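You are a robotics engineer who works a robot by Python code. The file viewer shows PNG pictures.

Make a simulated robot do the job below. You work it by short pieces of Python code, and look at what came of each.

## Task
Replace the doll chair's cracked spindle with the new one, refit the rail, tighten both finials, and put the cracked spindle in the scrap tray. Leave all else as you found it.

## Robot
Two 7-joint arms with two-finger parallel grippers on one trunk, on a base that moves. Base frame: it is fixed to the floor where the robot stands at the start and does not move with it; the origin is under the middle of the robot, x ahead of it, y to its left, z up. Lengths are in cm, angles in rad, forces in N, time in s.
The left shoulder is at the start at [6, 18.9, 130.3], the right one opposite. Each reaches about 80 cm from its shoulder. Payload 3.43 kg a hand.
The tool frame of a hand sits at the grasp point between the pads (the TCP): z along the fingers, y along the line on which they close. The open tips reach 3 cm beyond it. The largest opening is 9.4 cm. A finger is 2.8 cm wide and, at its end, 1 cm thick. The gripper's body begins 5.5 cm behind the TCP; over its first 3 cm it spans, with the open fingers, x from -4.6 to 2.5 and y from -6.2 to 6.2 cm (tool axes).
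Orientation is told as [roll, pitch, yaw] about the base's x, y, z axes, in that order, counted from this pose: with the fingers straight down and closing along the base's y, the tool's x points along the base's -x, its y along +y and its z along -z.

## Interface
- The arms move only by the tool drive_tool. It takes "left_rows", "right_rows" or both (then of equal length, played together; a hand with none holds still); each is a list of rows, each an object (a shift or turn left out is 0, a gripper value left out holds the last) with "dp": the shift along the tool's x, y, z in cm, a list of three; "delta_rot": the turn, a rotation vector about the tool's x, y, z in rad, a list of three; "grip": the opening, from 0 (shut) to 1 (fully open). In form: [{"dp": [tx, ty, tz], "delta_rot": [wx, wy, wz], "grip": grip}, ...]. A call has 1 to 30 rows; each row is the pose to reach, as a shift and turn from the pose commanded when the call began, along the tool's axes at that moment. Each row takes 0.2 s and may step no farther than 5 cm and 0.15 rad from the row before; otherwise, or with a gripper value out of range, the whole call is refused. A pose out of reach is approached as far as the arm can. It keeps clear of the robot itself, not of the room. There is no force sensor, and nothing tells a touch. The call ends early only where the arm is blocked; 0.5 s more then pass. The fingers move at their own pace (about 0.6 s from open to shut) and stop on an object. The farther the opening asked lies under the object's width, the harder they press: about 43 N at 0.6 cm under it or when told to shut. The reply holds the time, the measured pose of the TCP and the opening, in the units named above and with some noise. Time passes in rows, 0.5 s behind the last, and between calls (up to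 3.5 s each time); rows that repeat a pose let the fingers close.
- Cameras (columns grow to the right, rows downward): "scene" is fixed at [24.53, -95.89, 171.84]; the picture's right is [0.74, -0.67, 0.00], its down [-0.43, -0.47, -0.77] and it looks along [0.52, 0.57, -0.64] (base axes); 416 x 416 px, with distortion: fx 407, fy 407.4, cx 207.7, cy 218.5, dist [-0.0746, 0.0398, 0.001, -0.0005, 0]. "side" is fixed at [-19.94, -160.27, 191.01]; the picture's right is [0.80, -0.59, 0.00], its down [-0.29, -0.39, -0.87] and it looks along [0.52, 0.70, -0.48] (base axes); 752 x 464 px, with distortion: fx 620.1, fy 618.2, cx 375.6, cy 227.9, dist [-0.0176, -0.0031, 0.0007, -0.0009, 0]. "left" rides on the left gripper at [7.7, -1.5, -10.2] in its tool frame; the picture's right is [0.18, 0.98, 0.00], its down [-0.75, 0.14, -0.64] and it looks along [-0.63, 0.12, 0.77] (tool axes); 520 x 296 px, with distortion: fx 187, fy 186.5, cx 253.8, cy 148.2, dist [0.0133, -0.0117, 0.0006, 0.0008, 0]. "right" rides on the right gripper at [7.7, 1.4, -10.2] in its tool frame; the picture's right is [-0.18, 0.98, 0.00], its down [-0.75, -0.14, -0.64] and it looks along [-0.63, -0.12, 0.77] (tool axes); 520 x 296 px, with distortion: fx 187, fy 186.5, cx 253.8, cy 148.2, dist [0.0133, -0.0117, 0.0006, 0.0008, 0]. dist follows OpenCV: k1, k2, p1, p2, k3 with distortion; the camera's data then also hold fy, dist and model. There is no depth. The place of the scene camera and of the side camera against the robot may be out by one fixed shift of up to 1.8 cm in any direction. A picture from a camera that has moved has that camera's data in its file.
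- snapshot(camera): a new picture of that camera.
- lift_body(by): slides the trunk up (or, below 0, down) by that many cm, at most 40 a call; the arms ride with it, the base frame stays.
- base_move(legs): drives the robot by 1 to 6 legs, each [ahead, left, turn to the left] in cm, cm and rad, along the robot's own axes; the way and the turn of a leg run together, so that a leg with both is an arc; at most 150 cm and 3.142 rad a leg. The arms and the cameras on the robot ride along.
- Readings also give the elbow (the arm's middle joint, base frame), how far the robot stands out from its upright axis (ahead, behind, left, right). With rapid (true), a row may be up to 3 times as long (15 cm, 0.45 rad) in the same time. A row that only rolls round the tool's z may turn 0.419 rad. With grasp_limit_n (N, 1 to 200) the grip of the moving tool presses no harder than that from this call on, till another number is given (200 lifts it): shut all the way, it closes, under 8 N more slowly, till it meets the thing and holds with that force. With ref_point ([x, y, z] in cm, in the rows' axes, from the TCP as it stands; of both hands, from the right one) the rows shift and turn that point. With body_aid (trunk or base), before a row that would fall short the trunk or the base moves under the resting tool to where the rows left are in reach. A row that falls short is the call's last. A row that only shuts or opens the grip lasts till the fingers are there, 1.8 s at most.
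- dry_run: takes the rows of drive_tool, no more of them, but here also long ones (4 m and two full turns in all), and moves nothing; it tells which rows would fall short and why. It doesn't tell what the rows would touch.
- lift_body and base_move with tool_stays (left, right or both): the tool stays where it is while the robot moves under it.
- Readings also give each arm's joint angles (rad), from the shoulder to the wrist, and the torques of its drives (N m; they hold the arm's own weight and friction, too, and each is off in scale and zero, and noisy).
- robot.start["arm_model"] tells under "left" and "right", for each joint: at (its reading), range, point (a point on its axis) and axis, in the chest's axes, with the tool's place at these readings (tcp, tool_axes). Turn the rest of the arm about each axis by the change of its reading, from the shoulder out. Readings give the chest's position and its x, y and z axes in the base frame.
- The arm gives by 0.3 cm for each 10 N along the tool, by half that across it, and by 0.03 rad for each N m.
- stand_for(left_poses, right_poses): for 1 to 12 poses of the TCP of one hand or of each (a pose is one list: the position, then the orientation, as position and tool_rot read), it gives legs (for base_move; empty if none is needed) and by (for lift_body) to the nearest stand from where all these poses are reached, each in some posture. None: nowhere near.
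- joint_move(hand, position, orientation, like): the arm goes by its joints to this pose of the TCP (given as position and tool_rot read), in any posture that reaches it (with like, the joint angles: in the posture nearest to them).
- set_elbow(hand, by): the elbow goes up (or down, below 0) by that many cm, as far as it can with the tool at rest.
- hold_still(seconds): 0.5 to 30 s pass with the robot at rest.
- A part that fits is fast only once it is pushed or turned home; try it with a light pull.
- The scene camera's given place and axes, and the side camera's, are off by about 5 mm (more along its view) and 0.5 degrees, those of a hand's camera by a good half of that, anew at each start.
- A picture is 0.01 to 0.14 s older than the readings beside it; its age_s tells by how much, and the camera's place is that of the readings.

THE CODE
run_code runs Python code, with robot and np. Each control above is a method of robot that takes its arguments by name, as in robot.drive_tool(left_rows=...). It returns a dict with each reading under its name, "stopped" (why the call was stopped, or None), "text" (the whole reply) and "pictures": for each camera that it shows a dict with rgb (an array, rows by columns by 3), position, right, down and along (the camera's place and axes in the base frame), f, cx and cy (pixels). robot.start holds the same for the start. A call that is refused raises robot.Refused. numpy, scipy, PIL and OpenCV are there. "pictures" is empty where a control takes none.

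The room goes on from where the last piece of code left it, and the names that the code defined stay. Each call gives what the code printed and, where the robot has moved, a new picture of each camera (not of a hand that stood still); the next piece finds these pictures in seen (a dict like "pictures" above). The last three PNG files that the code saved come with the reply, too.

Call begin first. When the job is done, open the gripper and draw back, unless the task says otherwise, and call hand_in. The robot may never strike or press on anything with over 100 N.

Request:
begin()

```text
The code runs in /workdir/runs/start0.
clock: 0.0
left_position: [41.43, 2.65, 115.05]
left_tool_rot: [-0.001, 0.002, 0.001]
left_opening: 9.38
left_joint angles: [-0.431, 0.431, 0.255, 1.792, 0.0, 0.663, 0.431]
left_joint torques: [-0.64, -12.49, -8.45, -3.5, 0.03, 0.11, 0.01]
left_elbow: [23.38, 10.53, 154.93]
right_position: [31.5, -26.9, 121.36]
right_tool_rot: [0.001, 0.002, 0.001]
right_opening: 9.39
right_joint angles: [0.302, -0.012, 0.25, 2.225, 0.0, 0.679, -0.302]
right_joint torques: [-0.3, -5.35, -6.77, -3.76, 0.01, 0.01, -0.02]
right_elbow: [12.69, -20.76, 160.72]
trunk travel left (down, up): [-87.5, 11.5]
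robot x, y, heading: [0.15, -0.15, -0.004]
stands out: [46.7, 23.0, 27.5, 33.1]
chest position: [0.11, -0.06, 130.3]
chest axes: [[1.0, 0.0, -0.0011], [0.0, 1.0, 0.0007], [0.0011, -0.0007, 1.0]]
at 0 s; pictures: scene, right, left, side
```

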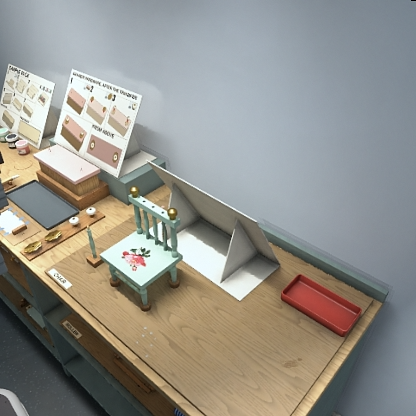

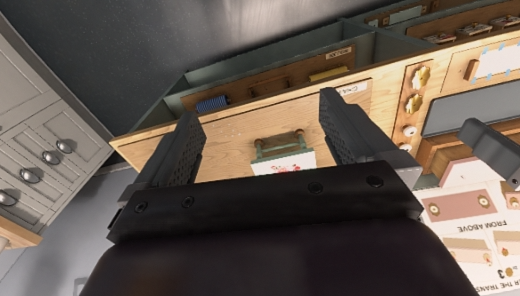

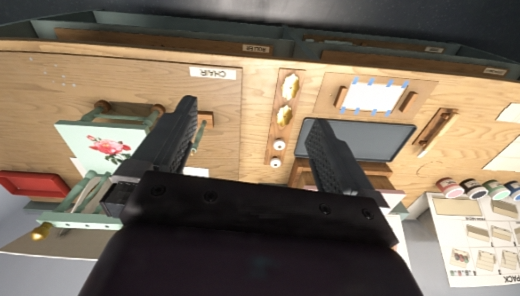

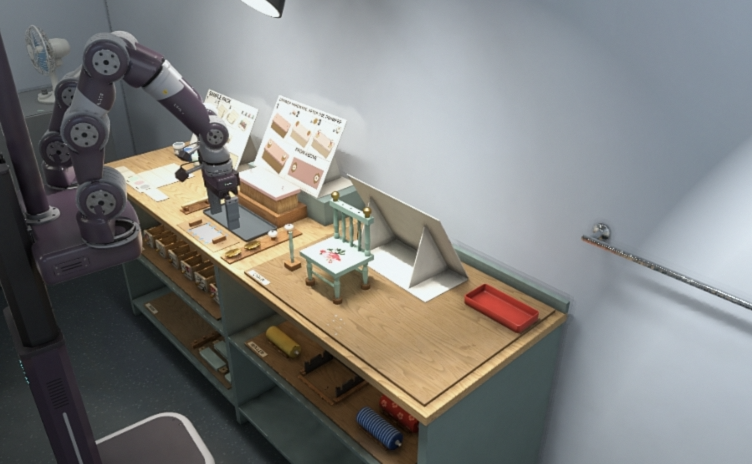

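```python
import numpy as np, cv2, json
from PIL import Image
st=robot.start
print(st.keys())
for k,v in st['pictures'].items():
    print(k,{a:(b if a!='rgb' else b.shape) for a,b in v.items()})
print(st['arm_model'])
def crop(img,x0,y0,x1,y1,s,name):
    im=Image.fromarray(img[y0:y1,x0:x1]).resize((int((x1-x0)*s),int((y1-y0)*s)),Image.BICUBIC); im.save(name)
crop(st['pictures']['scene']['rgb'],60,150,300,330,4,'a.png')
crop(st['pictures']['side']['rgb'],230,160,470,340,4,'b.png')
crop(st['pictures']['left']['rgb'],0,40,260,270,4,'c.png')
```

```text
dict_keys(['stopped', 'text', 'clock', 'left_position', 'left_tool_rot', 'left_opening', 'left_joint angles', 'left_joint torques', 'left_elbow', 'right_position', 'right_tool_rot', 'right_opening', 'right_joint angles', 'right_joint torques', 'right_elbow', 'trunk travel left (down, up)', 'robot x, y, heading', 'stands out', 'chest position', 'chest axes', 'pictures', 'arm_model'])
scene {'position': array([ 24.53, -95.89, 171.84]), 'right': array([ 0.7383, -0.6744,  0.    ]), 'down': array([-0.4327, -0.4736, -0.7671]), 'along': array([ 0.5174,  0.5664, -0.6415]), 'f': 407.0, 'cx': 207.7, 'cy': 218.5, 'fy': 407.4, 'dist': array([-0.0746,  0.0398,  0.001 , -0.0005,  0.    ]), 'model': 'radial', 'age_s': 0.088, 'rgb': (416, 416, 3)}
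right {'position': array([ 23.81, -25.37, 131.62]), 'right': array([ 0.1831,  0.9831, -0.    ]), 'down': array([ 0.754 , -0.1404,  0.6417]), 'along': array([ 0.6308, -0.1176, -0.7669]), 'f': 187.0, 'cx': 253.8, 'cy': 148.2, 'fy': 186.5, 'dist': array([ 0.0133, -0.0117,  0.0006,  0.0008,  0.    ]), 'model': 'radial', 'age_s': 0.096, 'rgb': (296, 520, 3)}
left {'position': array([ 33.55,   1.26, 125.28]), 'right': array([-1.834e-01,  9.830e-01, -8.000e-04]), 'down': array([0.753 , 0.141 , 0.6428]), 'along': array([ 0.632 ,  0.1173, -0.766 ]), 'f': 187.0, 'cx': 253.8, 'cy': 148.2, 'fy': 186.5, 'dist': array([ 0.0133, -0.0117,  0.0006,  0.0008,  0.    ]), 'model': 'radial', 'age_s': 0.1, 'rgb': (296, 520, 3)}
side {'position': array([ -19.94, -160.27,  191.01]), 'right': array([ 0.8038, -0.5949,  0.    ]), 'down': array([-0.2882, -0.3895, -0.8748]), 'along': array([ 0.5204,  0.7032, -0.4846]), 'f': 620.1, 'cx': 375.6, 'cy': 227.9, 'fy': 618.2, 'dist': array([-0.0176, -0.0031,  0.0007, -0.0009,  0.    ]), 'model': 'radial', 'age_s': 0.091, 'rgb': (464, 752, 3)}
{'left': {'at': [-0.43127, 0.43092, 0.25412, 1.79333, 0.0, 0.66323, 0.43127], 'range': [[-2.25147, 2.25147], [-0.31416, 2.70526], [-0.45379, 1.65806], [0.03491, 2.56563], [-2.86234, 2.86234], [-2.00713, 0.95993], [-3.00197, 3.00197]], 'point': [[5.86, 18.96, -9.97], [5.85, 18.97, 0.03], [11.86, 16.21, 14.47], [23.41, 10.89, 24.58], [30.74, 7.52, 19.91], [41.05, 2.77, 5.43], [41.05, 2.77, -1.57]], 'axis': [[-0.0011, 0.0007, 1.0], [0.4181, 0.9084, -0.0001], [0.4181, 0.9084, -0.0001], [0.4181, 0.9084, -0.0001], [-0.5603, 0.2579, 0.7871], [0.4181, 0.9084, -0.0001], [-0.0012, 0.0007, 1.0]], 'slides': [False, False, False, False, False, False, False], 'tcp': [41.07, 2.76, -15.07], 'tool_axes': [[-1.0, 0.0, -0.0012], [0.0, 1.0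, -0.0007], [0.0012, -0.0007, -1.0]]}, 'right': {'at': [0.30194, -0.01187, 0.24923, 2.22617, -0.00017, 0.67823, -0.30194], 'range': [[-2.25147, 2.25147], [-0.31416, 2.70526], [-0.45379, 1.65806], [0.03491, 2.56563], [-2.86234, 2.86234], [-2.00713, 0.95993], [-3.00197, 3.00197]], 'point': [[5.86, -18.8, -9.94], [5.85, -18.8, 0.06], [5.65, -18.73, 15.93], [12.42, -20.83, 30.56], [20.19, -23.25, 26.0], [31.22, -26.7, 11.7], [31.23, -26.7, 4.7]], 'axis': [[0.0011, -0.0007, -1.0], [0.2974, 0.9548, -0.0003], [0.2974, 0.9548, -0.0003], [0.2974, 0.9548, -0.0003], [0.5998, -0.1871, -0.778], [0.2973, 0.9548, -0.0004], [0.0011, -0.0007, -1.0]], 'slides': [False, False, False, False, False, False, False], 'tcp': [31.24, -26.71, -8.8], 'tool_axes': [[-1.0, -0.0001, -0.0011], [-0.0001, 1.0, -0.0007], [0.0011, -0.0007, -1.0]]}}
at 0 s; pictures: a.png, b.png, c.png
```

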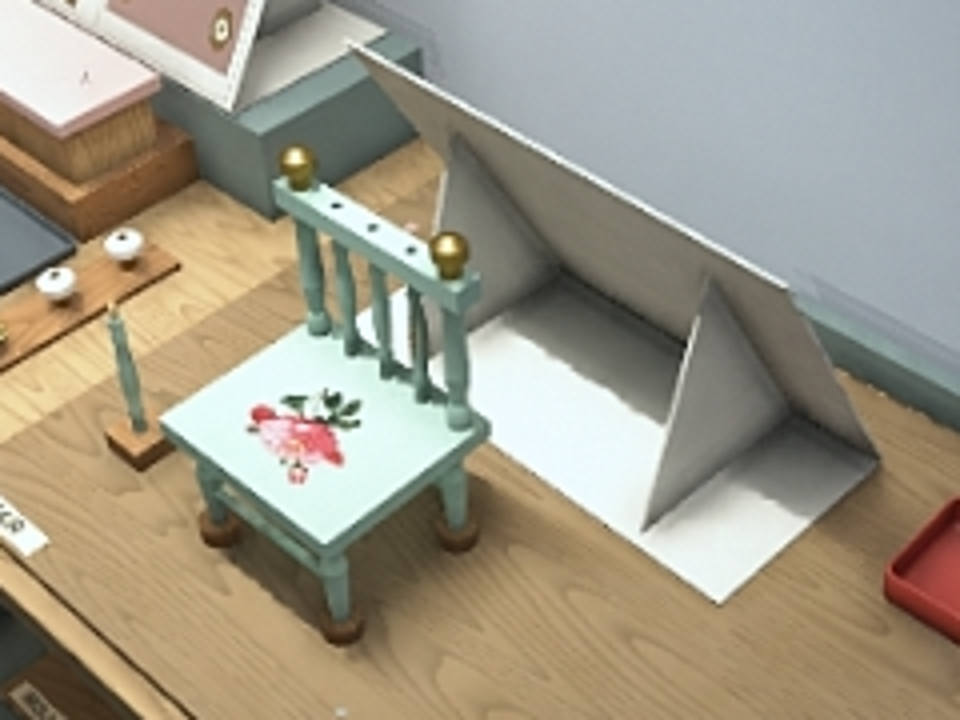

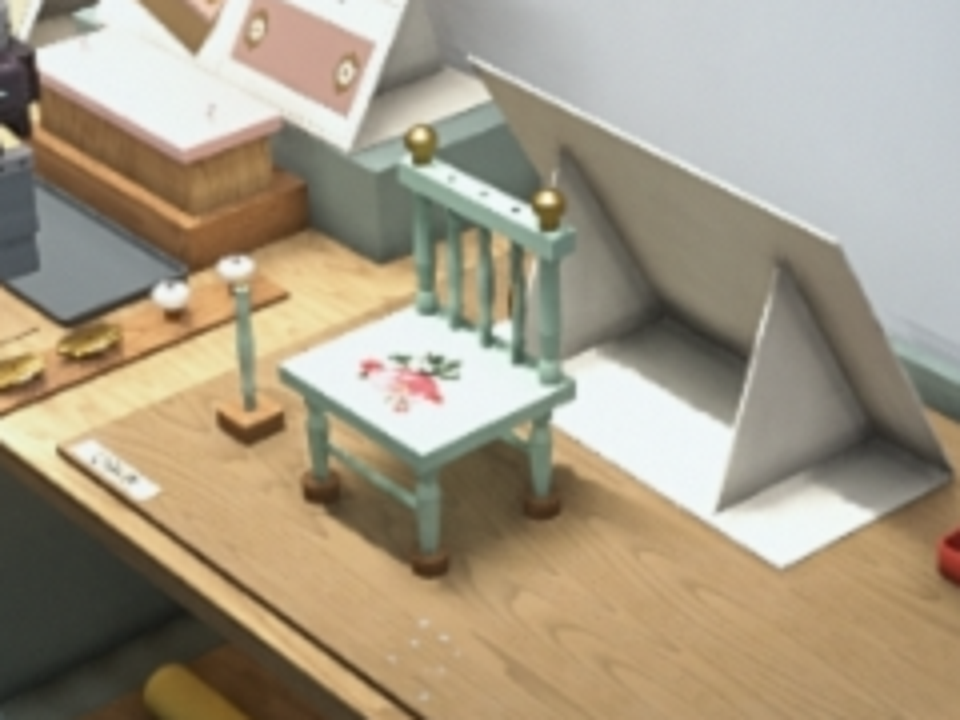

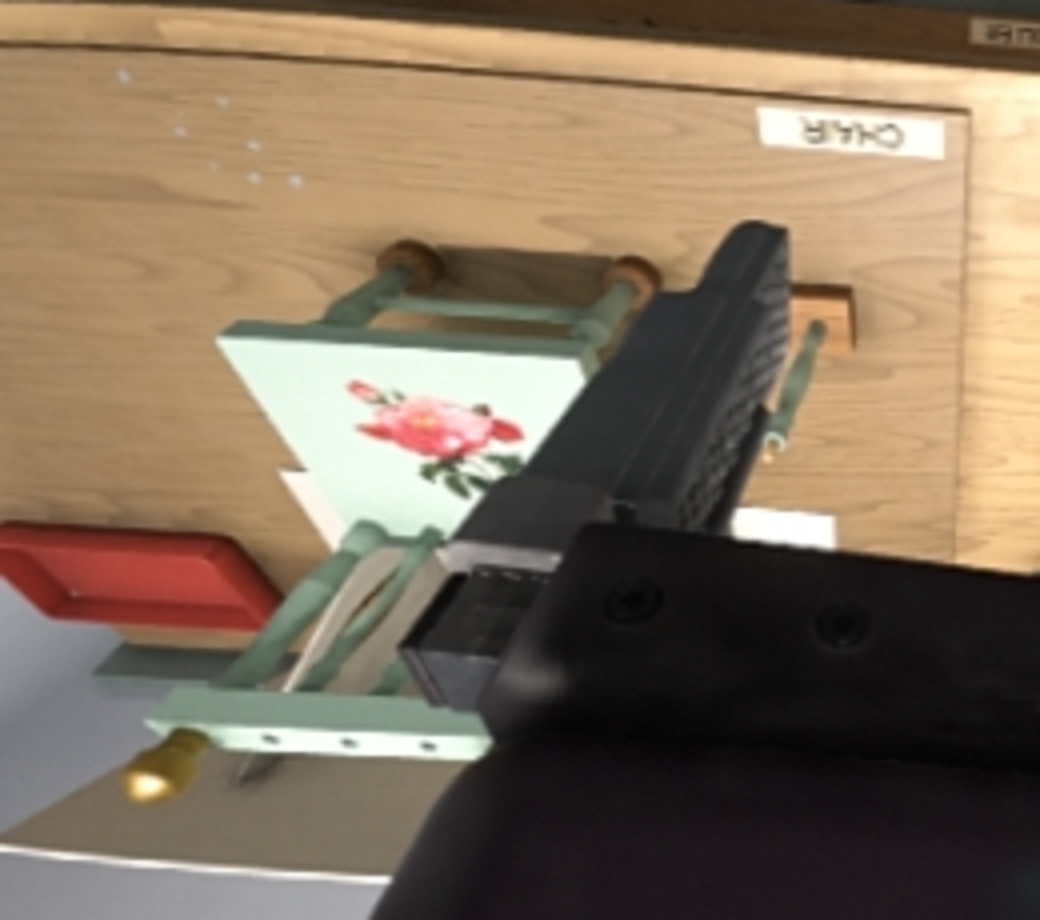

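```python
from scipy.spatial.transform import Rotation as Rot
from scipy.optimize import least_squares
def camK(c): return np.array([[c['f'],0,c['cx']],[0,c['fy'],c['cy']],[0,0,1.]])
def camR(c): return np.array([c['right'],c['down'],c['along']],float)
def ray(c,u,v):
    p=cv2.undistortPoints(np.array([[[u,v]]],float),camK(c),np.array(c['dist'],float))[0,0]
    d=camR(c).T@np.array([p[0],p[1],1.]); return np.array(c['position'],float),d/np.linalg.norm(d)
def proj(c,P):
    P=np.atleast_2d(np.array(P,float)); q=(P-c['position'])@camR(c).T
    uv,_=cv2.projectPoints(q,np.zeros(3),np.zeros(3),camK(c),np.array(c['dist'],float)); return uv[:,0,:]
def tri(obs):
    A=np.zeros((3,3));b=np.zeros(3);rs=[]
    for c,u,v in obs:
        o,d=ray(c,u,v);M=np.eye(3)-np.outer(d,d);A+=M;b+=M@o;rs.append((o,M))
    P=np.linalg.solve(A,b); return P,[round(float(np.linalg.norm(M@(P-o))),2) for o,M in rs]
def onz(c,u,v,z):
    o,d=ray(c,u,v); return o+d*(z-o[2])/d[2]
def onplane(c,u,v,p0,n):
    o,d=ray(c,u,v); return o+d*np.dot(np.array(p0)-o,n)/np.dot(d,n)
def un(x,y,x0,y0,s): return ((x+.5)/s-.5+x0,(y+.5)/s-.5+y0)
np.set_printoptions(precision=3,suppress=True)
S=st['pictures']
def A(x,y): return (S['scene'],*un(x,y,60,150,4))
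def B(x,y): return (S['side'],*un(x,y,230,160,4))
def C(x,y): return (S['left'],*un(x,y,0,40,4))
print('finR',tri([A(450,252),B(549,206),C(155,775)]))
print('finR',tri([A(450,252),B(549,206)]))
print('finL',tri([A(297,162),B(421,142)]))
print('h1',tri([A(411,250),B(515,210),C(270,739)]))
print('h2',tri([A(373,227),B(483,193),C(349,742)]))
print('h3',tri([A(336,205),B(452,179),C(428,746)]))
print('seat FR',tri([A(326,548),B(421,457),C(218,340)]))
print('seat FL',tri([A(162,416),B(280,364),C(582,358)]))
print('new top',tri([A(113,306),C(768,456)]))
print('new base',tri([A(139,431),B(249,408),C(818,325)]))
print('footFR',tri([A(342,625),B(429,562),C(410,265)]))
print('label',tri([A(48,540),B(160,490),C(762,146)]))
print('card top L',tri([A(348,43),B(469,58)]))
print('card top R',tri([A(787,288),B(836,240)]))
print('card base fr',tri([A(719,602),B(783,567)]))
print('card base br',tri([A(879,462),B(951,475)]))
for a,b in [((299,275),(484,284)),((362,310),(538,311)),((344,334),(519,330)),((281,295),(465,297))]:
    print('tray',tri([(S['scene'],*a),(S['side'],*b)]))
```

```text
finR (array([ 72.269, -31.111, 108.658]), [1.47, 0.2, 1.41])
finR (array([ 68.637, -35.834, 111.734]), [0.4, 0.4])
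finL (array([ 66.512, -23.136, 112.405]), [0.3, 0.3])
h1 (array([ 71.886, -27.362, 106.79 ]), [1.47, 0.21, 1.33])
h2 (array([ 71.492, -23.756, 106.795]), [1.46, 0.24, 1.29])
h3 (array([ 71.095, -20.169, 106.75 ]), [1.44, 0.24, 1.36])
seat FR (array([ 59.102, -34.003,  93.506]), [1.61, 0.16, 1.52])
seat FL (array([ 57.468, -16.645,  93.365]), [1.45, 0.26, 1.2])
new top (array([59.604, -6.911, 96.018]), [1.46, 1.46])
new base (array([59.521, -6.947, 83.645]), [1.78, 0.36, 1.42])
footFR (array([ 60.572, -31.984,  82.442]), [1.61, 0.23, 1.41])
label (array([ 49.441, -10.563,  81.611]), [1.7, 0.34, 1.42])
card top L (array([ 75.425, -16.361, 114.238]), [0.24, 0.24])
card top R (array([ 81.892, -50.633, 110.944]), [0.59, 0.59])
card base fr (array([ 78.338, -50.587,  85.209]), [0.69, 0.69])
card base br (array([ 96.158, -49.507,  85.426]), [0.68, 0.68])
tray (array([ 95.724, -56.751,  87.418]), [0.73, 0.73])
tray (array([ 97.876, -75.48 ,  87.687]), [0.71, 0.71])
tray (array([ 90.303, -75.758,  84.876]), [0.71, 0.71])
tray (array([ 86.713, -57.938,  87.231]), [0.84, 0.84])
at 0 s; pictures: none, as the robot has not moved
```

```python
print([m for m in dir(robot) if not m.startswith('_')])
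print(st['text'])
R0=np.diag([-1.,1,-1])
def rpy2R(r): return Rot.from_euler('xyz',r).as_matrix()@R0
def R2rpy(R): return Rot.from_matrix(R@R0.T).as_euler('xyz')
print(robot.stand_for(right_poses=[[72,-31,110,0,0,0],[71,-16,110,0,0,0],[72,-31,120,0,0,0],[60,-7,96,0,0,0]]))
print(robot.stand_for(right_poses=[[72,-31,110,0,0,0],[71,-16,110,0,0,0],[95,-62,92,0,0,0],[60,-7,96,0,0,0]]))
crop(S['side']['rgb'],0,300,376,464,3,'a.png')
crop(S['right']['rgb'],0,0,520,296,2,'b.png')
for z in [0,20,25,30,35]:
    print(z,[onz(S['side'],u,v,z) for u,v in [(172,414),(185,419),(214,460),(100,440)]])
```

```text
['Refused', 'start']
clock: 0.0
left_position: [41.43, 2.65, 115.05]
left_tool_rot: [-0.001, 0.002, 0.001]
left_opening: 9.38
left_joint angles: [-0.431, 0.431, 0.255, 1.792, 0.0, 0.663, 0.431]
left_joint torques: [-0.64, -12.49, -8.45, -3.5, 0.03, 0.11, 0.01]
left_elbow: [23.38, 10.53, 154.93]
right_position: [31.5, -26.9, 121.36]
right_tool_rot: [0.001, 0.002, 0.001]
right_opening: 9.39
right_joint angles: [0.302, -0.012, 0.25, 2.225, 0.0, 0.679, -0.302]
right_joint torques: [-0.3, -5.35, -6.77, -3.76, 0.01, 0.01, -0.02]
right_elbow: [12.69, -20.76, 160.72]
trunk travel left (down, up): [-87.5, 11.5]
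robot x, y, heading: [0.15, -0.15, -0.004]
stands out: [46.7, 23.0, 27.5, 33.1]
chest position: [0.11, -0.06, 130.3]
chest axes: [[1.0, 0.0, -0.0011], [0.0, 1.0, 0.0007], [0.0011, -0.0007, 1.0]]
{'stopped': None, 'text': 'legs: [[15.0, -7.5, 0.0], [0.0, 0.0, 0.262]]\nby: 0.0', 'legs': [[15.0, -7.5, 0.0], [0.0, 0.0, 0.262]], 'by': 0.0, 'pictures': {}}
{'stopped': None, 'text': 'legs: [[22.5, -52.5, 0.0], [0.0, 0.0, 1.571]]\nby: -10.0', 'legs': [[22.5, -52.5, 0.0], [0.0, 0.0, 1.571]], 'by': -10.0, 'pictures': {}}
0 [array([23.184, 39.138,  0.   ]), array([26.471, 33.313,  0.   ]), array([27.473,  6.829,  0.   ]), array([-4.761, 42.54 ,  0.   ])]
20 [array([18.669, 18.259, 20.   ]), array([21.611, 13.044, 20.   ]), array([ 22.509, -10.667,  20.   ]), array([-6.351, 21.305, 20.   ])]
25 [array([17.54 , 13.039, 25.   ]), array([20.396,  7.976, 25.   ]), array([ 21.268, -15.041,  25.   ]), array([-6.748, 15.996, 25.   ])]
30 [array([16.411,  7.819, 30.   ]), array([19.182,  2.909, 30.   ]), array([ 20.027, -19.415,  30.   ]), array([-7.145, 10.687, 30.   ])]
35 [array([15.282,  2.6  , 35.   ]), array([17.967, -2.158, 35.   ]), array([ 18.786, -23.789,  35.   ]), array([-7.543,  5.378, 35.   ])]
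at 0 s; pictures: scene, side, a.png, b.png
```

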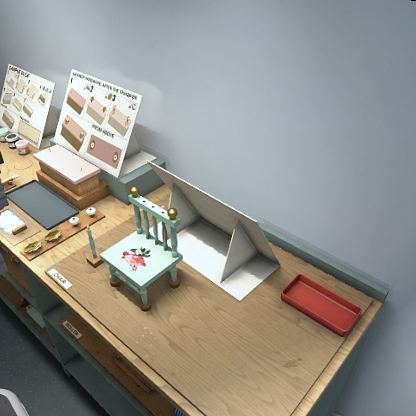

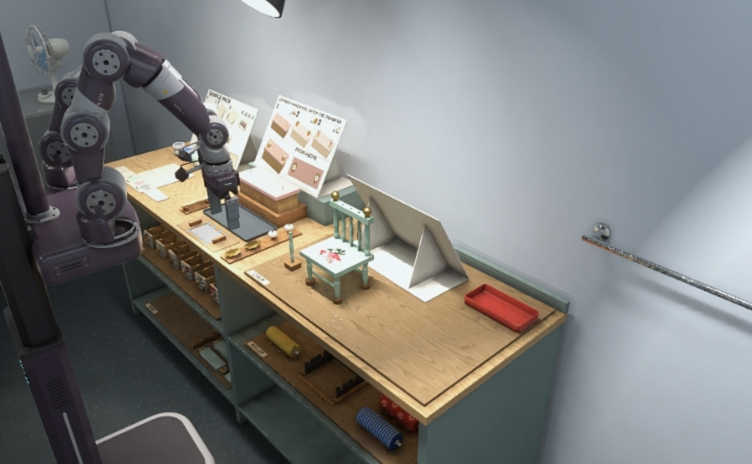

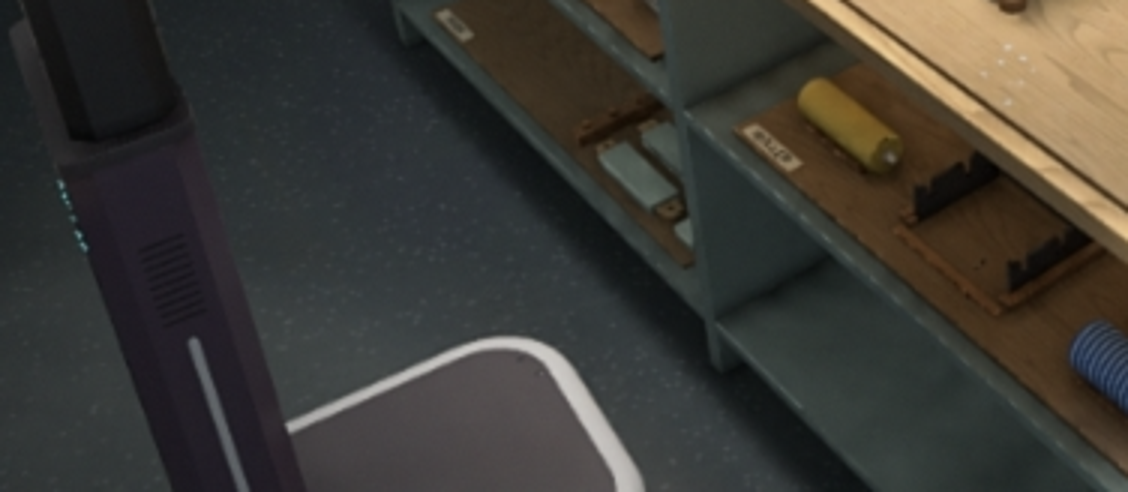

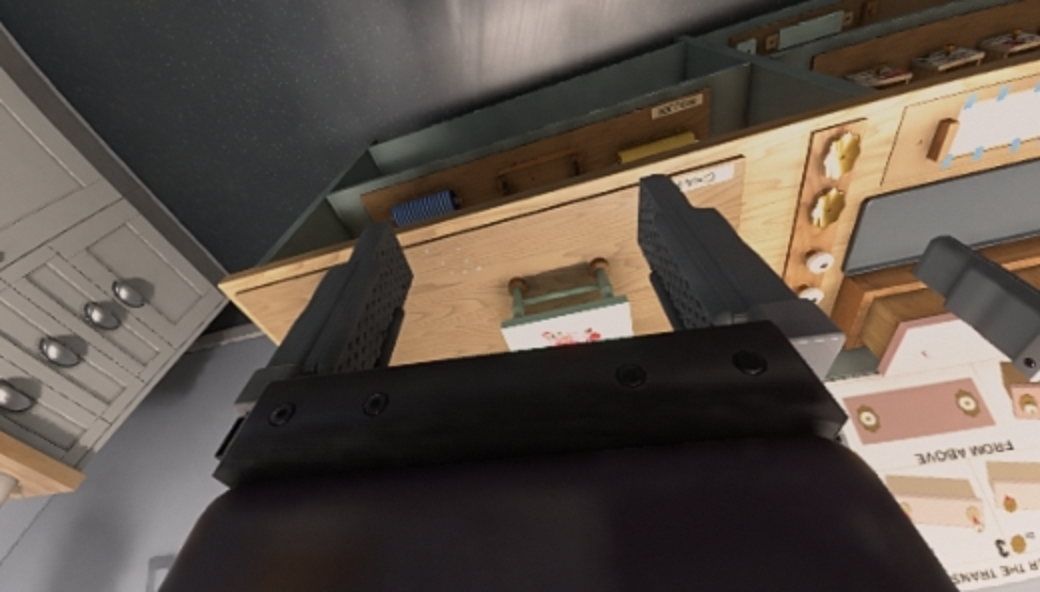

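```python
last=dict(st)
def upd(r):
    global last
    if 'left_position' in r: last=r
    if r.get('stopped'): print('STOPPED:',r['stopped'])
    return r
def pose(h): return np.array(last[h+'_position'],float),rpy2R(last[h+'_tool_rot'])
def mkrows(p0,Ra,wps,step=3.0,rstep=0.12):
    # wps: list of (p,R,grip)
    rows=[];pp,RR=p0,Ra
    for p,R,g in wps:
        p=np.array(p,float); w=Rot.from_matrix(RR.T@R).as_rotvec()
        n=max(1,int(np.ceil(max(np.linalg.norm(p-pp)/step,np.linalg.norm(w)/rstep))))
        for i in range(1,n+1):
            s=i/n; pi=pp+(p-pp)*s; Ri=RR@Rot.from_rotvec(w*s).as_matrix()
            row={'dp':(Ra.T@(pi-p0)).tolist(),'delta_rot':Rot.from_matrix(Ra.T@Ri).as_rotvec().tolist()}
            if g is not None: row['grip']=float(g)
            rows.append(row)
        pp,RR=p,R
    return rows
def show(h=None):
    for k in ([h] if h else ['left','right']):
        print(k,last[k+'_position'],last[k+'_tool_rot'],'op',last[k+'_opening'],'q',last[k+'_joint angles'],'tq',last[k+'_joint torques'])
def goto(h,p,rpy=None,grip=None,step=3.0,rstep=0.12,quiet=False,**kw):
    p0,Ra=pose(h); R=Ra if rpy is None else (rpy2R(rpy) if np.ndim(rpy)==1 else rpy)
    for it in range(6):
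        p0,Ra=pose(h)
        rows=mkrows(p0,Ra,[(p,R,grip)],step,rstep)
        r=upd(robot.drive_tool(**{h+'_rows':rows[:30]},**kw))
        if len(rows)<=30 or r.get('stopped'): break
    if not quiet: show(h)
    return r
def dry(h,p,rpy):
    p0,Ra=pose(h); R=rpy2R(rpy) if np.ndim(rpy)==1 else rpy
    rows=mkrows(p0,Ra,[(p,R,None)],5,0.15)[:30]
    return robot.dry_run(**{h+'_rows':rows})['text']
r=goto('left',[36,12,124],[0,0,0])
print(r['text'])
r=upd(robot.base_move(legs=[[0,-22,0],[17,0,0]]))
print(r['text'])
```

```text
left [35.68, 12.19, 124.06] [-0.002, -0.003, 0.0] op 9.38 q [-0.22, 0.054, 0.208, 2.065, 0.002, 0.815, 0.218] tq [-0.85, -6.99, -7.19, -4.31, -0.04, 0.15, 0.06]
clock: 1.5
left_position: [35.68, 12.19, 124.06]
left_tool_rot: [-0.002, -0.003, 0.0]
left_opening: 9.38
left_joint angles: [-0.22, 0.054, 0.208, 2.065, 0.002, 0.815, 0.218]
left_joint torques: [-0.85, -6.99, -7.19, -4.31, -0.04, 0.15, 0.06]
left_elbow: [14.39, 17.22, 160.67]
right_position: [31.34, -26.96, 121.37]
right_tool_rot: [0.003, 0.002, 0.001]
right_opening: 9.39
right_joint angles: [0.304, -0.012, 0.25, 2.225, 0.0, 0.681, -0.304]
right_joint torques: [-0.62, -5.74, -6.79, -3.59, -0.05, -0.07, 0.01]
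right_elbow: [12.69, -20.76, 160.72]
left joints allow a turn about the tool's z of: [3.142, -2.793]
trunk travel left (down, up): [-87.5, 11.5]
robot x, y, heading: [0.15, -0.15, -0.004]
stands out: [40.5, 23.0, 26.7, 33.0]
chest position: [0.09, 0.07, 130.27]
chest axes: [[1.0, -0.0001, -0.0003], [0.0001, 1.0, 0.0001], [0.0003, -0.0001, 1.0]]
clock: 4.8
left_position: [53.43, -9.86, 123.93]
left_tool_rot: [0.002, 0.002, -0.003]
left_opening: 9.38
left_joint angles: [-0.222, 0.058, 0.206, 2.061, 0.0, 0.819, 0.222]
left_joint torques: [-0.29, -8.37, -7.15, -3.64, 0.08, 0.23, 0.08]
left_elbow: [31.78, -4.95, 160.29]
right_position: [49.0, -48.82, 121.19]
right_tool_rot: [0.003, 0.004, -0.001]
right_opening: 9.39
right_joint angles: [0.302, -0.01, 0.25, 2.225, 0.0, 0.681, -0.302]
right_joint torques: [-0.2, -5.85, -6.87, -3.72, 0.0, 0.09, -0.03]
right_elbow: [29.91, -43.21, 160.58]
trunk travel left (down, up): [-87.5, 11.5]
robot x, y, heading: [17.48, -21.84, 0.006]
stands out: [40.9, 24.5, 26.7, 33.0]
chest position: [17.63, -21.98, 130.28]
chest axes: [[1.0, -0.0014, -0.0025], [0.0014, 1.0, 0.0004], [0.0025, -0.0004, 1.0]]
at 5 s; pictures: scene, right, left, side
```

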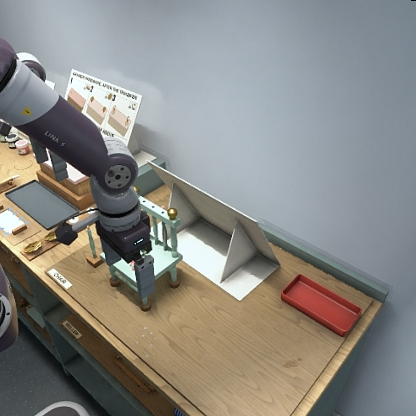

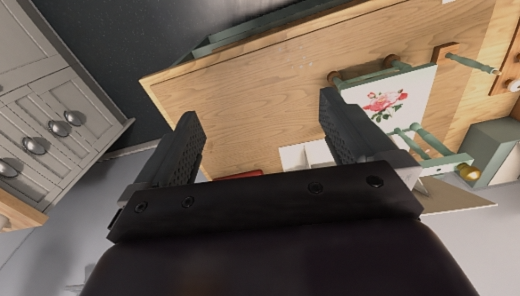

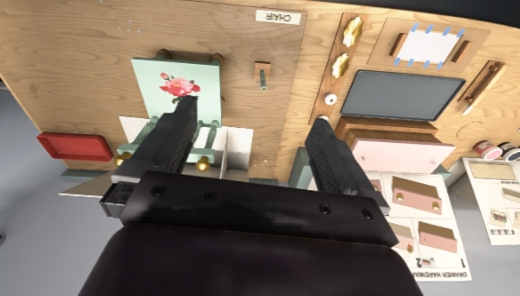

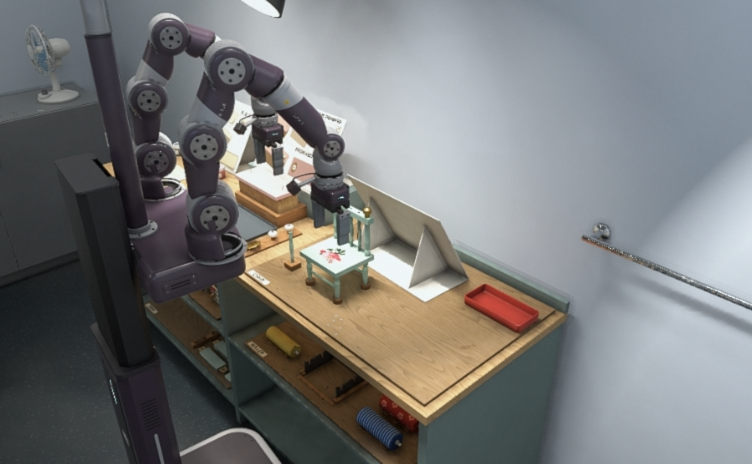

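```python
V={}
def snap(h,name=None):
    r=robot.snapshot(camera=h); c=r['pictures'][h]
    if h in('left','right'):
        c['tcp']=pose(h)
    if name: V[name]=c
    return c
def big(c,name,s=2,box=None,flip=False):
    x0,y0,x1,y1=box if box else (0,0,c['rgb'].shape[1],c['rgb'].shape[0])
    im=Image.fromarray(c['rgb'][y0:y1,x0:x1]).resize((int((x1-x0)*s),int((y1-y0)*s)),Image.BICUBIC)
    if flip: im=im.rotate(180)
    im.save(name)
V['l0']=seen['left'];V['r0']=seen['right']
goto('left',[53,5,124],[0,0,0])
print(dry('right',[60,-26,112],[0,-0.66,0]))
goto('right',[56,-30,118],[0,-0.4,0])
goto('right',[60,-25,111],[0,-0.66,0])
c=snap('right','r1'); big(c,'a.png',4,(130,0,390,200))
print(c['position'])
```

```text
left [52.69, 5.24, 124.11] [0.0, 0.0, -0.003] op 9.38 q [0.274, 0.049, 0.215, 2.056, -0.002, 0.822, -0.272] tq [0.24, -8.25, -7.04, -4.13, 0.06, 0.16, 0.05]
every row is in reach
right [55.79, -29.94, 118.12] [-0.002, -0.397, -0.001] op 9.39 q [-0.426, -0.099, 0.634, 2.044, -0.689, 0.257, 1.068] tq [0.04, -5.82, -8.45, -4.02, 0.01, -0.27, -0.09]
right [60.19, -24.95, 110.76] [-0.001, -0.657, -0.002] op 9.39 q [-0.585, -0.302, 1.494, 1.37, -1.545, 0.346, 2.028] tq [0.11, -6.61, -10.34, -4.13, -0.27, 0.25, -0.06]
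[ 47.9  -23.45 114.1 ]
at 10 s; pictures: scene, right, left, side, a.png
```

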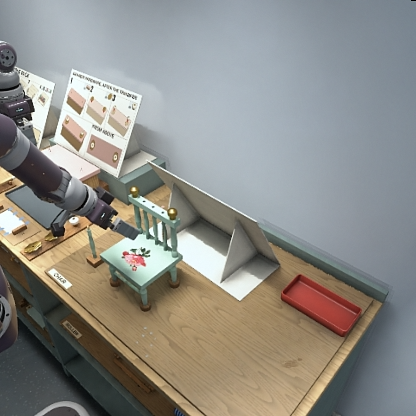

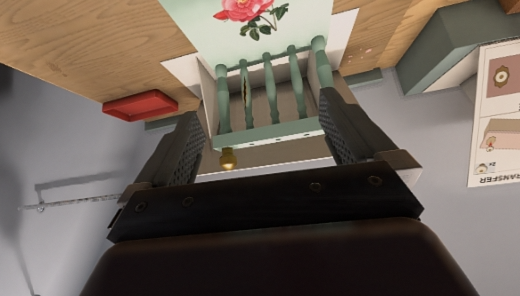

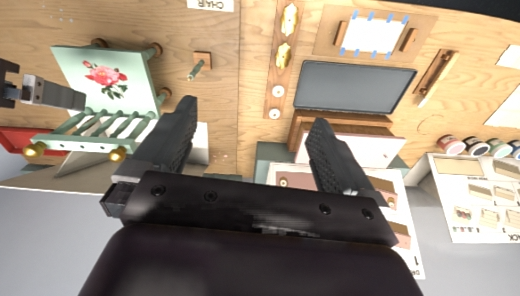

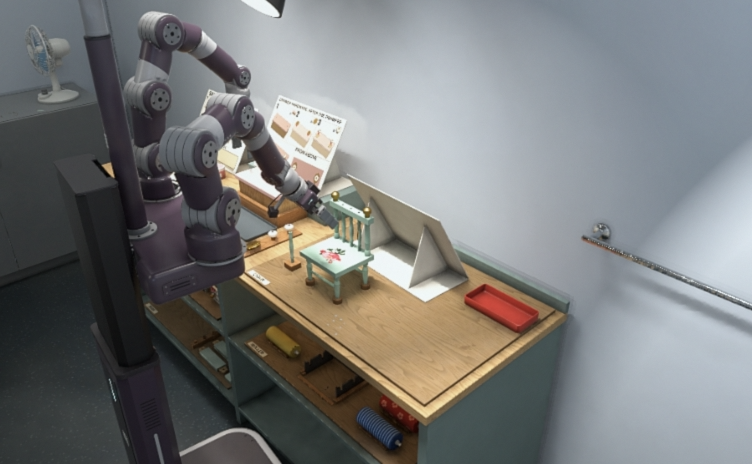

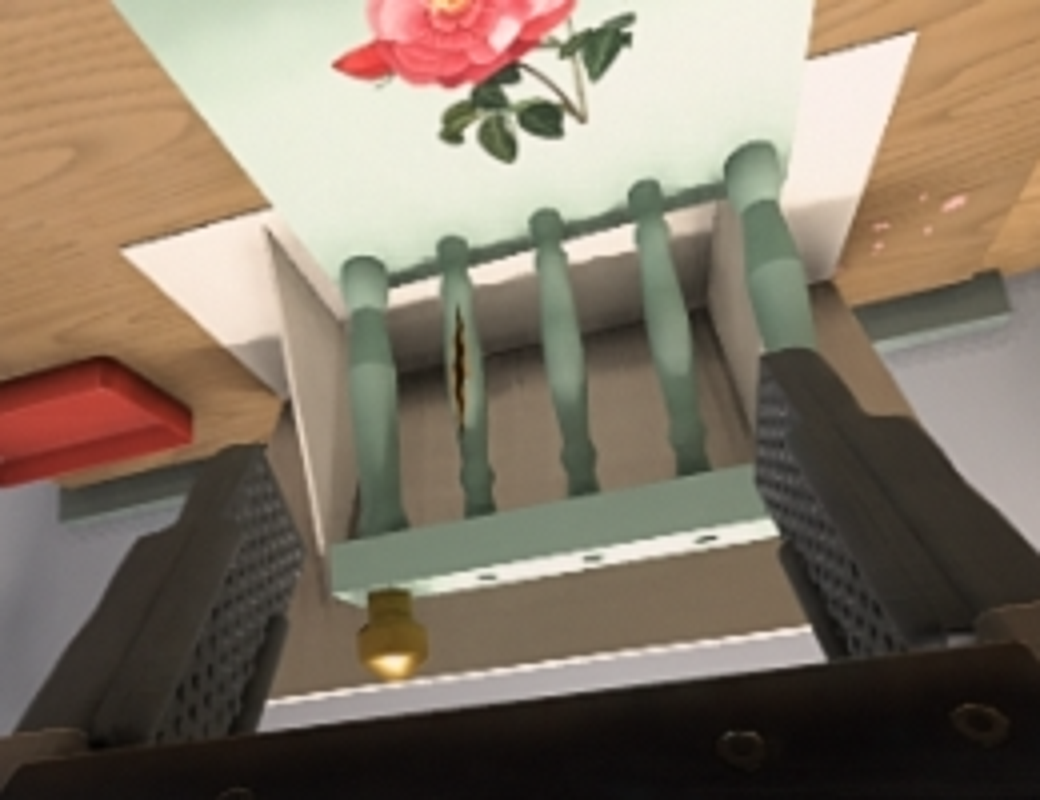

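```python
V['l1']=seen['left']
goto('right',[60,-25,118],[0,-0.4,0])
goto('right',[70,-25,117],[0,0,0])
c=snap('right','r2'); big(c,'a.png',4,(130,0,390,200))
goto('right',[72,-32,116],[0,0,0])
c=snap('right','r3'); big(c,'b.png',4,(150,0,410,200))
goto('right',[71,-17,116],[0,0,0])
c=snap('right','r4'); big(c,'c.png',4,(90,0,350,200))
```

```text
right [59.66, -25.0, 118.38] [0.004, -0.409, 0.006] op 9.39 q [-0.511, 0.18, 0.37, 1.993, -0.696, 0.302, 1.143] tq [-0.18, -8.07, -8.66, -3.88, -0.03, -0.14, -0.06]
right [70.27, -25.04, 116.78] [-0.002, 0.007, 0.001] op 9.39 q [-0.328, 0.794, 0.003, 1.379, -0.002, 0.97, 0.328] tq [-0.75, -13.96, -9.84, -4.58, -0.06, -0.01, 0.01]
right [71.95, -32.08, 116.17] [0.003, -0.003, 0.0] op 9.39 q [-0.182, 0.789, 0.024, 1.391, -0.002, 0.934, 0.18] tq [-0.4, -13.19, -10.15, -4.96, -0.05, 0.01, 0.01]
right [71.41, -25.3, 115.84] [-0.004, -0.006, -0.001] op 9.39 q [-0.316, 0.831, 0.016, 1.326, -0.007, 0.963, 0.319] tq [0.03, -14.54, -10.02, -4.45, 0.08, -0.07, -0.05]
at 16 s; pictures: scene, right, side, a.png, b.png, c.png
```

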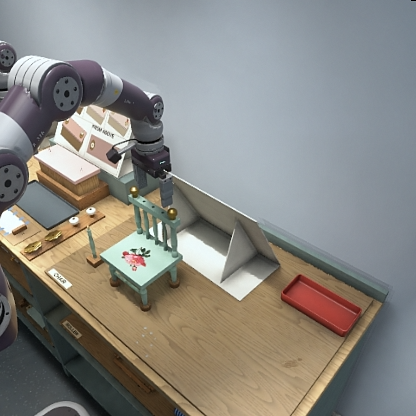

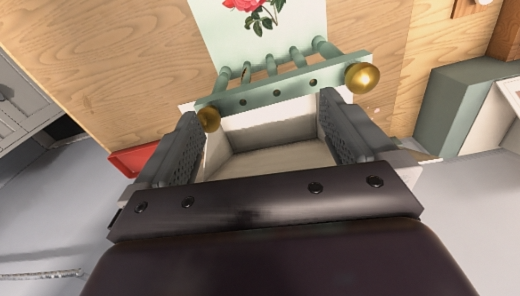

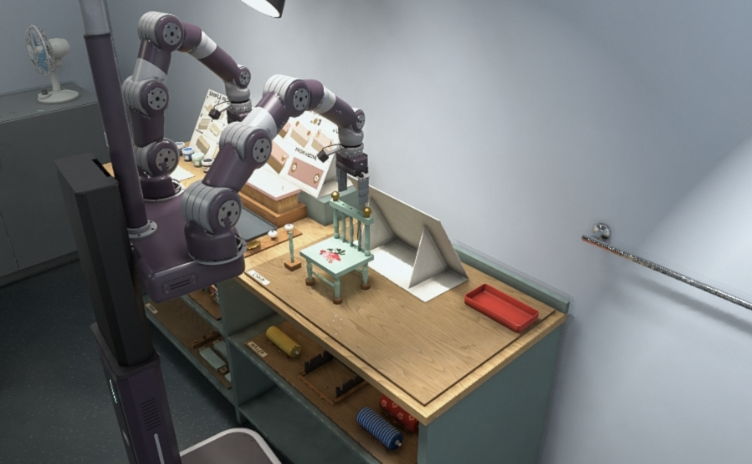

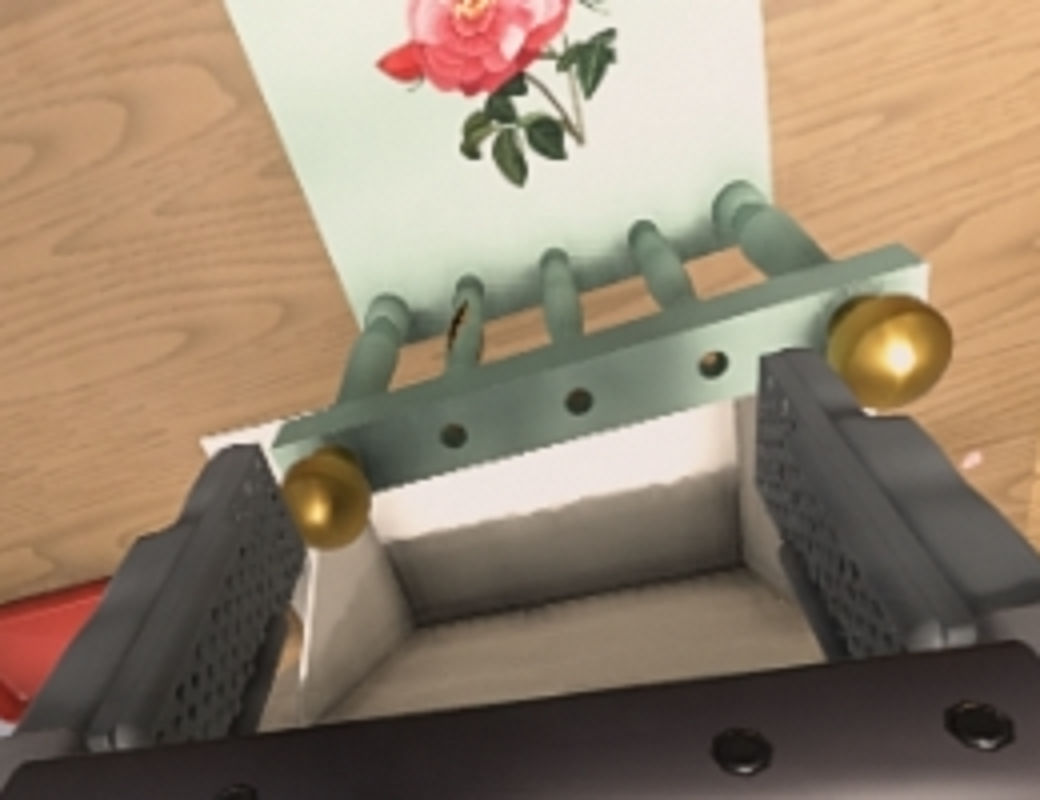

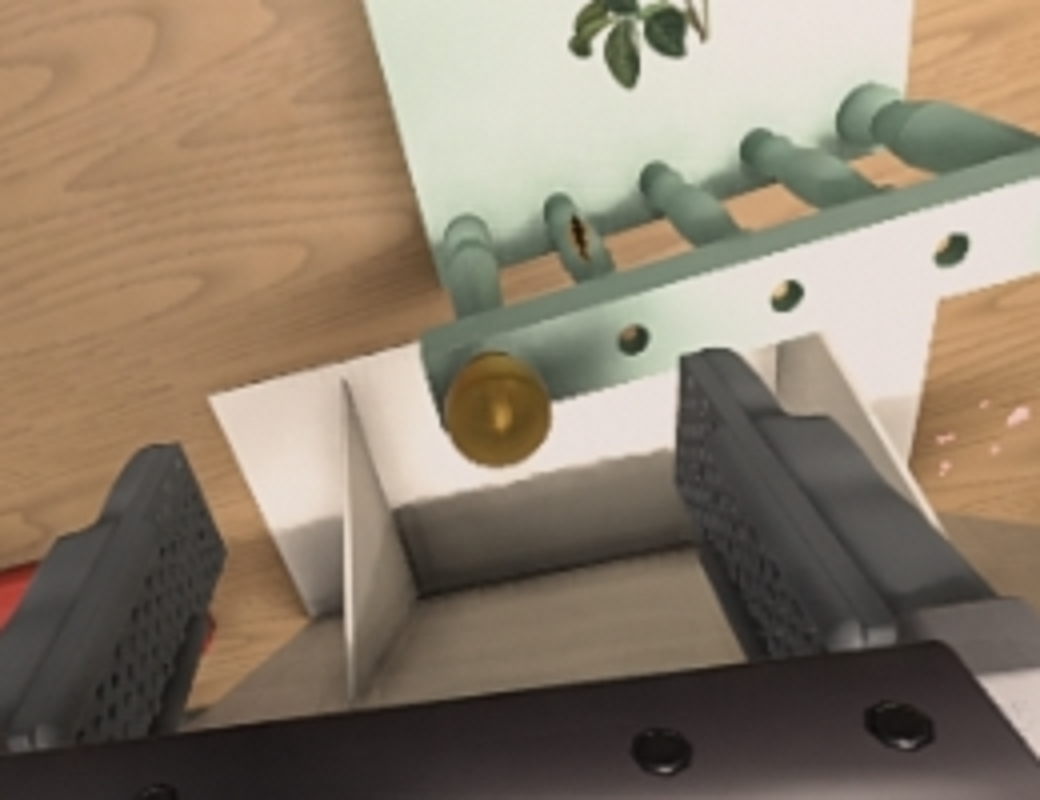

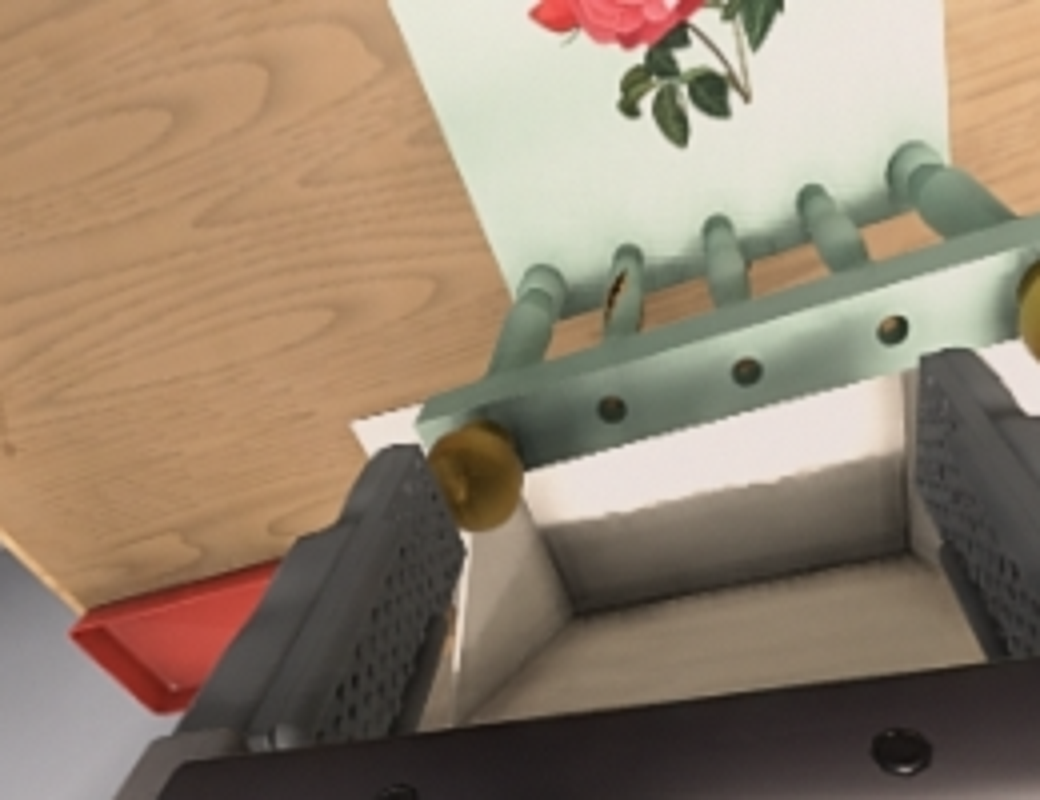

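```python
print(last['text'])
def O(name,x,y,x0,y0,s=4): return (V[name],*un(x,y,x0,y0,s))
H1=tri([O('r1',487,577,130,0),O('r2',453,436,130,0),O('r3',633,339,150,0),O('r4',611,409,90,0)]);print(H1)
H2=tri([O('r1',592,559,130,0),O('r2',578,401,130,0),O('r3',787,295,150,0),O('r4',746,371,90,0)]);print(H2)
H3=tri([O('r1',706,540,130,0),O('r2',712,364,130,0),O('r3',951,248,150,0),O('r4',892,329,90,0)]);print(H3)
FR=tri([O('r1',393,646,130,0),O('r2',325,502,130,0),O('r3',497,411,150,0),O('r4',475,479,90,0)]);print(FR)
print(dry('right',[71,-17,116],[0,0,0]))
```

```text
clock: 15.8
left_position: [52.9, 5.19, 124.15]
left_tool_rot: [0.0, 0.0, -0.003]
left_opening: 9.38
left_joint angles: [0.276, 0.054, 0.201, 2.065, -0.002, 0.822, -0.276]
left_joint torques: [-0.29, -7.55, -6.81, -4.11, 0.05, 0.13, 0.07]
left_elbow: [31.35, -0.67, 160.57]
right_position: [71.41, -25.3, 115.84]
right_tool_rot: [-0.004, -0.006, -0.001]
right_opening: 9.39
right_joint angles: [-0.316, 0.831, 0.016, 1.326, -0.007, 0.963, 0.319]
right_joint torques: [0.03, -14.54, -10.02, -4.45, 0.08, -0.07, -0.05]
right_elbow: [48.02, -32.57, 149.32]
right hand out of reach, approached as far as the arm can: row 3 (row 3: joint 6 at its end (1 is at the shoulder); short by 0.9 cm and 0.0 rad)
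right joints allow a turn about the tool's z of: [2.618, -3.316]
trunk travel left (down, up): [-87.5, 11.5]
robot x, y, heading: [17.46, -21.84, 0.006]
stands out: [58.8, 24.5, 33.5, 27.1]
chest position: [17.56, -21.81, 130.17]
chest axes: [[1.0, -0.0015, -0.0016], [0.0015, 1.0, -0.0007], [0.0016, 0.0007, 1.0]]
(array([ 72.121, -26.743, 107.85 ]), [0.06, 0.07, 0.13, 0.18])
(array([ 71.705, -23.169, 107.88 ]), [0.08, 0.05, 0.13, 0.17])
(array([ 71.293, -19.6  , 107.906]), [0.05, 0.04, 0.11, 0.17])
(array([ 72.508, -30.294, 109.67 ]), [0.06, 0.1, 0.12, 0.22])
right hand would fall short: row 1, 2 (row 1: joint 3, 6 at its end (1 is at the shoulder); short by 2.2 cm and 0.017 rad; the last pose is in reach with the trunk moved by 5.0 cm; with body_aid the robot looks for a place from which the rows are in reach)
at 16 s; pictures: scene, side
```

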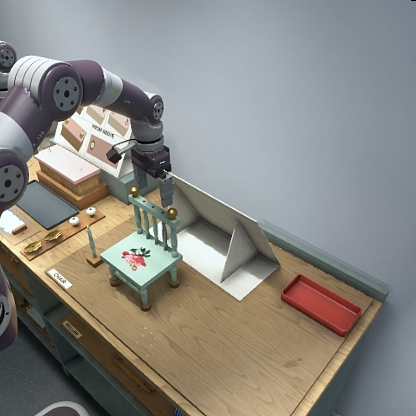

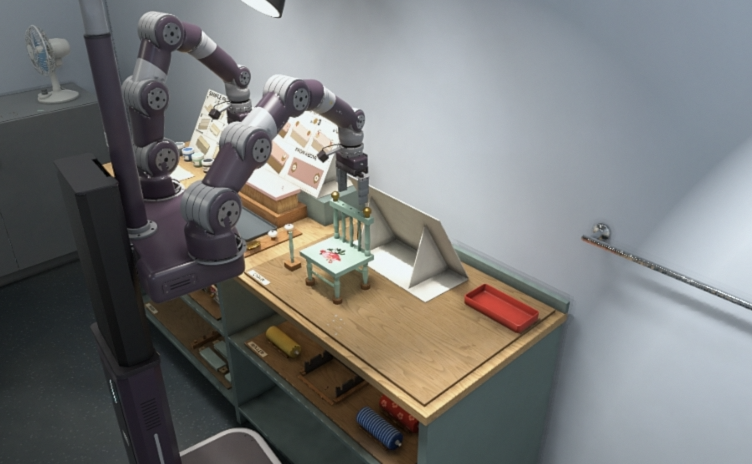

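```python
r=upd(robot.lift_body(by=8))
r=upd(robot.base_move(legs=[[2.5,0,0]]))
print(r['text'])
for i in range(6):
    r=upd(robot.hold_still(seconds=0.5)); print(r['right_position'],r['right_tool_rot'],r['chest position'],r['chest axes'][2],r['robot x, y, heading'],r['right_joint angles'])
r=robot.snapshot(camera='right'); print(r['text']); print(r['pictures']['right']['position'])
for p in ([71,-15,110],[71,-15,120],[72.5,-30,110],[72.5,-30,120],[60,-6,98],[60,-40,85],[90,-62,92]):
    print(p,dry('right',p,[0,0,0]))
```

```text
clock: 18.7
left_position: [55.73, 5.23, 132.01]
left_tool_rot: [0.0, 0.004, -0.003]
left_opening: 9.38
left_joint angles: [0.274, 0.051, 0.208, 2.061, -0.002, 0.822, -0.274]
left_joint torques: [0.37, -8.43, -6.86, -4.25, 0.07, 0.04, 0.04]
left_elbow: [34.0, -0.81, 168.59]
right_position: [74.23, -25.39, 123.5]
right_tool_rot: [-0.001, -0.001, 0.001]
right_opening: 9.39
right_joint angles: [-0.314, 0.838, 0.007, 1.33, -0.003, 0.962, 0.316]
right_joint torques: [-1.09, -14.43, -10.23, -4.9, -0.02, 0.03, 0.01]
right_elbow: [50.81, -32.89, 156.63]
trunk travel left (down, up): [-95.5, 3.5]
robot x, y, heading: [19.83, -21.94, 0.001]
stands out: [59.2, 23.0, 33.4, 27.0]
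chest position: [20.45, -21.96, 138.25]
chest axes: [[1.0, -0.0015, -0.0043], [0.0015, 1.0, -0.0007], [0.0043, 0.0007, 1.0]]
[73.94, -25.32, 123.73] [-0.001, -0.004, 0.0] [20.03, -21.87, 138.35] [0.0015, 0.0007, 1.0] [19.81, -21.94, 0.001] [-0.314, 0.84, 0.007, 1.328, -0.005, 0.962, 0.316]
[73.98, -25.43, 123.76] [-0.001, -0.004, 0.0] [20.0, -21.88, 138.35] [0.0012, 0.0006, 1.0] [19.82, -21.94, 0.001] [-0.314, 0.838, 0.007, 1.332, -0.005, 0.96, 0.316]
[74.01, -25.45, 123.7] [-0.001, -0.004, 0.0] [20.07, -21.88, 138.35] [0.0017, 0.0006, 1.0] [19.82, -21.94, 0.001] [-0.314, 0.838, 0.007, 1.332, -0.005, 0.96, 0.316]
[74.04, -25.45, 123.69] [-0.001, -0.004, 0.0] [20.08, -21.88, 138.35] [0.0018, 0.0007, 1.0] [19.82, -21.94, 0.001] [-0.314, 0.838, 0.007, 1.332, -0.005, 0.96, 0.316]
[74.02, -25.45, 123.7] [-0.001, -0.004, 0.0] [20.07, -21.88, 138.35] [0.0017, 0.0007, 1.0] [19.82, -21.94, 0.001] [-0.314, 0.838, 0.007, 1.332, -0.005, 0.96, 0.316]
[74.02, -25.45, 123.7] [-0.001, -0.004, 0.0] [20.06, -21.88, 138.35] [0.0017, 0.0007, 1.0] [19.82, -21.94, 0.001] [-0.314, 0.838, 0.007, 1.332, -0.005, 0.96, 0.316]
taken
[ 66.23 -23.9  133.78]
[71, -15, 110] every row is in reach
[71, -15, 120] every row is in reach
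[72.5, -30, 110] every row is in reach
[72.5, -30, 120] every row is in reach
[60, -6, 98] every row is in reach
[60, -40, 85] every row is in reach
[90, -62, 92] right hand would fall short: row 6, 7, 8, 9, 10, 11 (row 6: joint 6 at its end (1 is at the shoulder); short by 1.5 cm and 0.0 rad; no clear posture reaches the last pose from here; it does with the base 20.0 cm ahead and 0.0 to the left; with body_aid the robot looks for a place from which the rows are in reach)
at 22 s; pictures: scene, right, left, side
```

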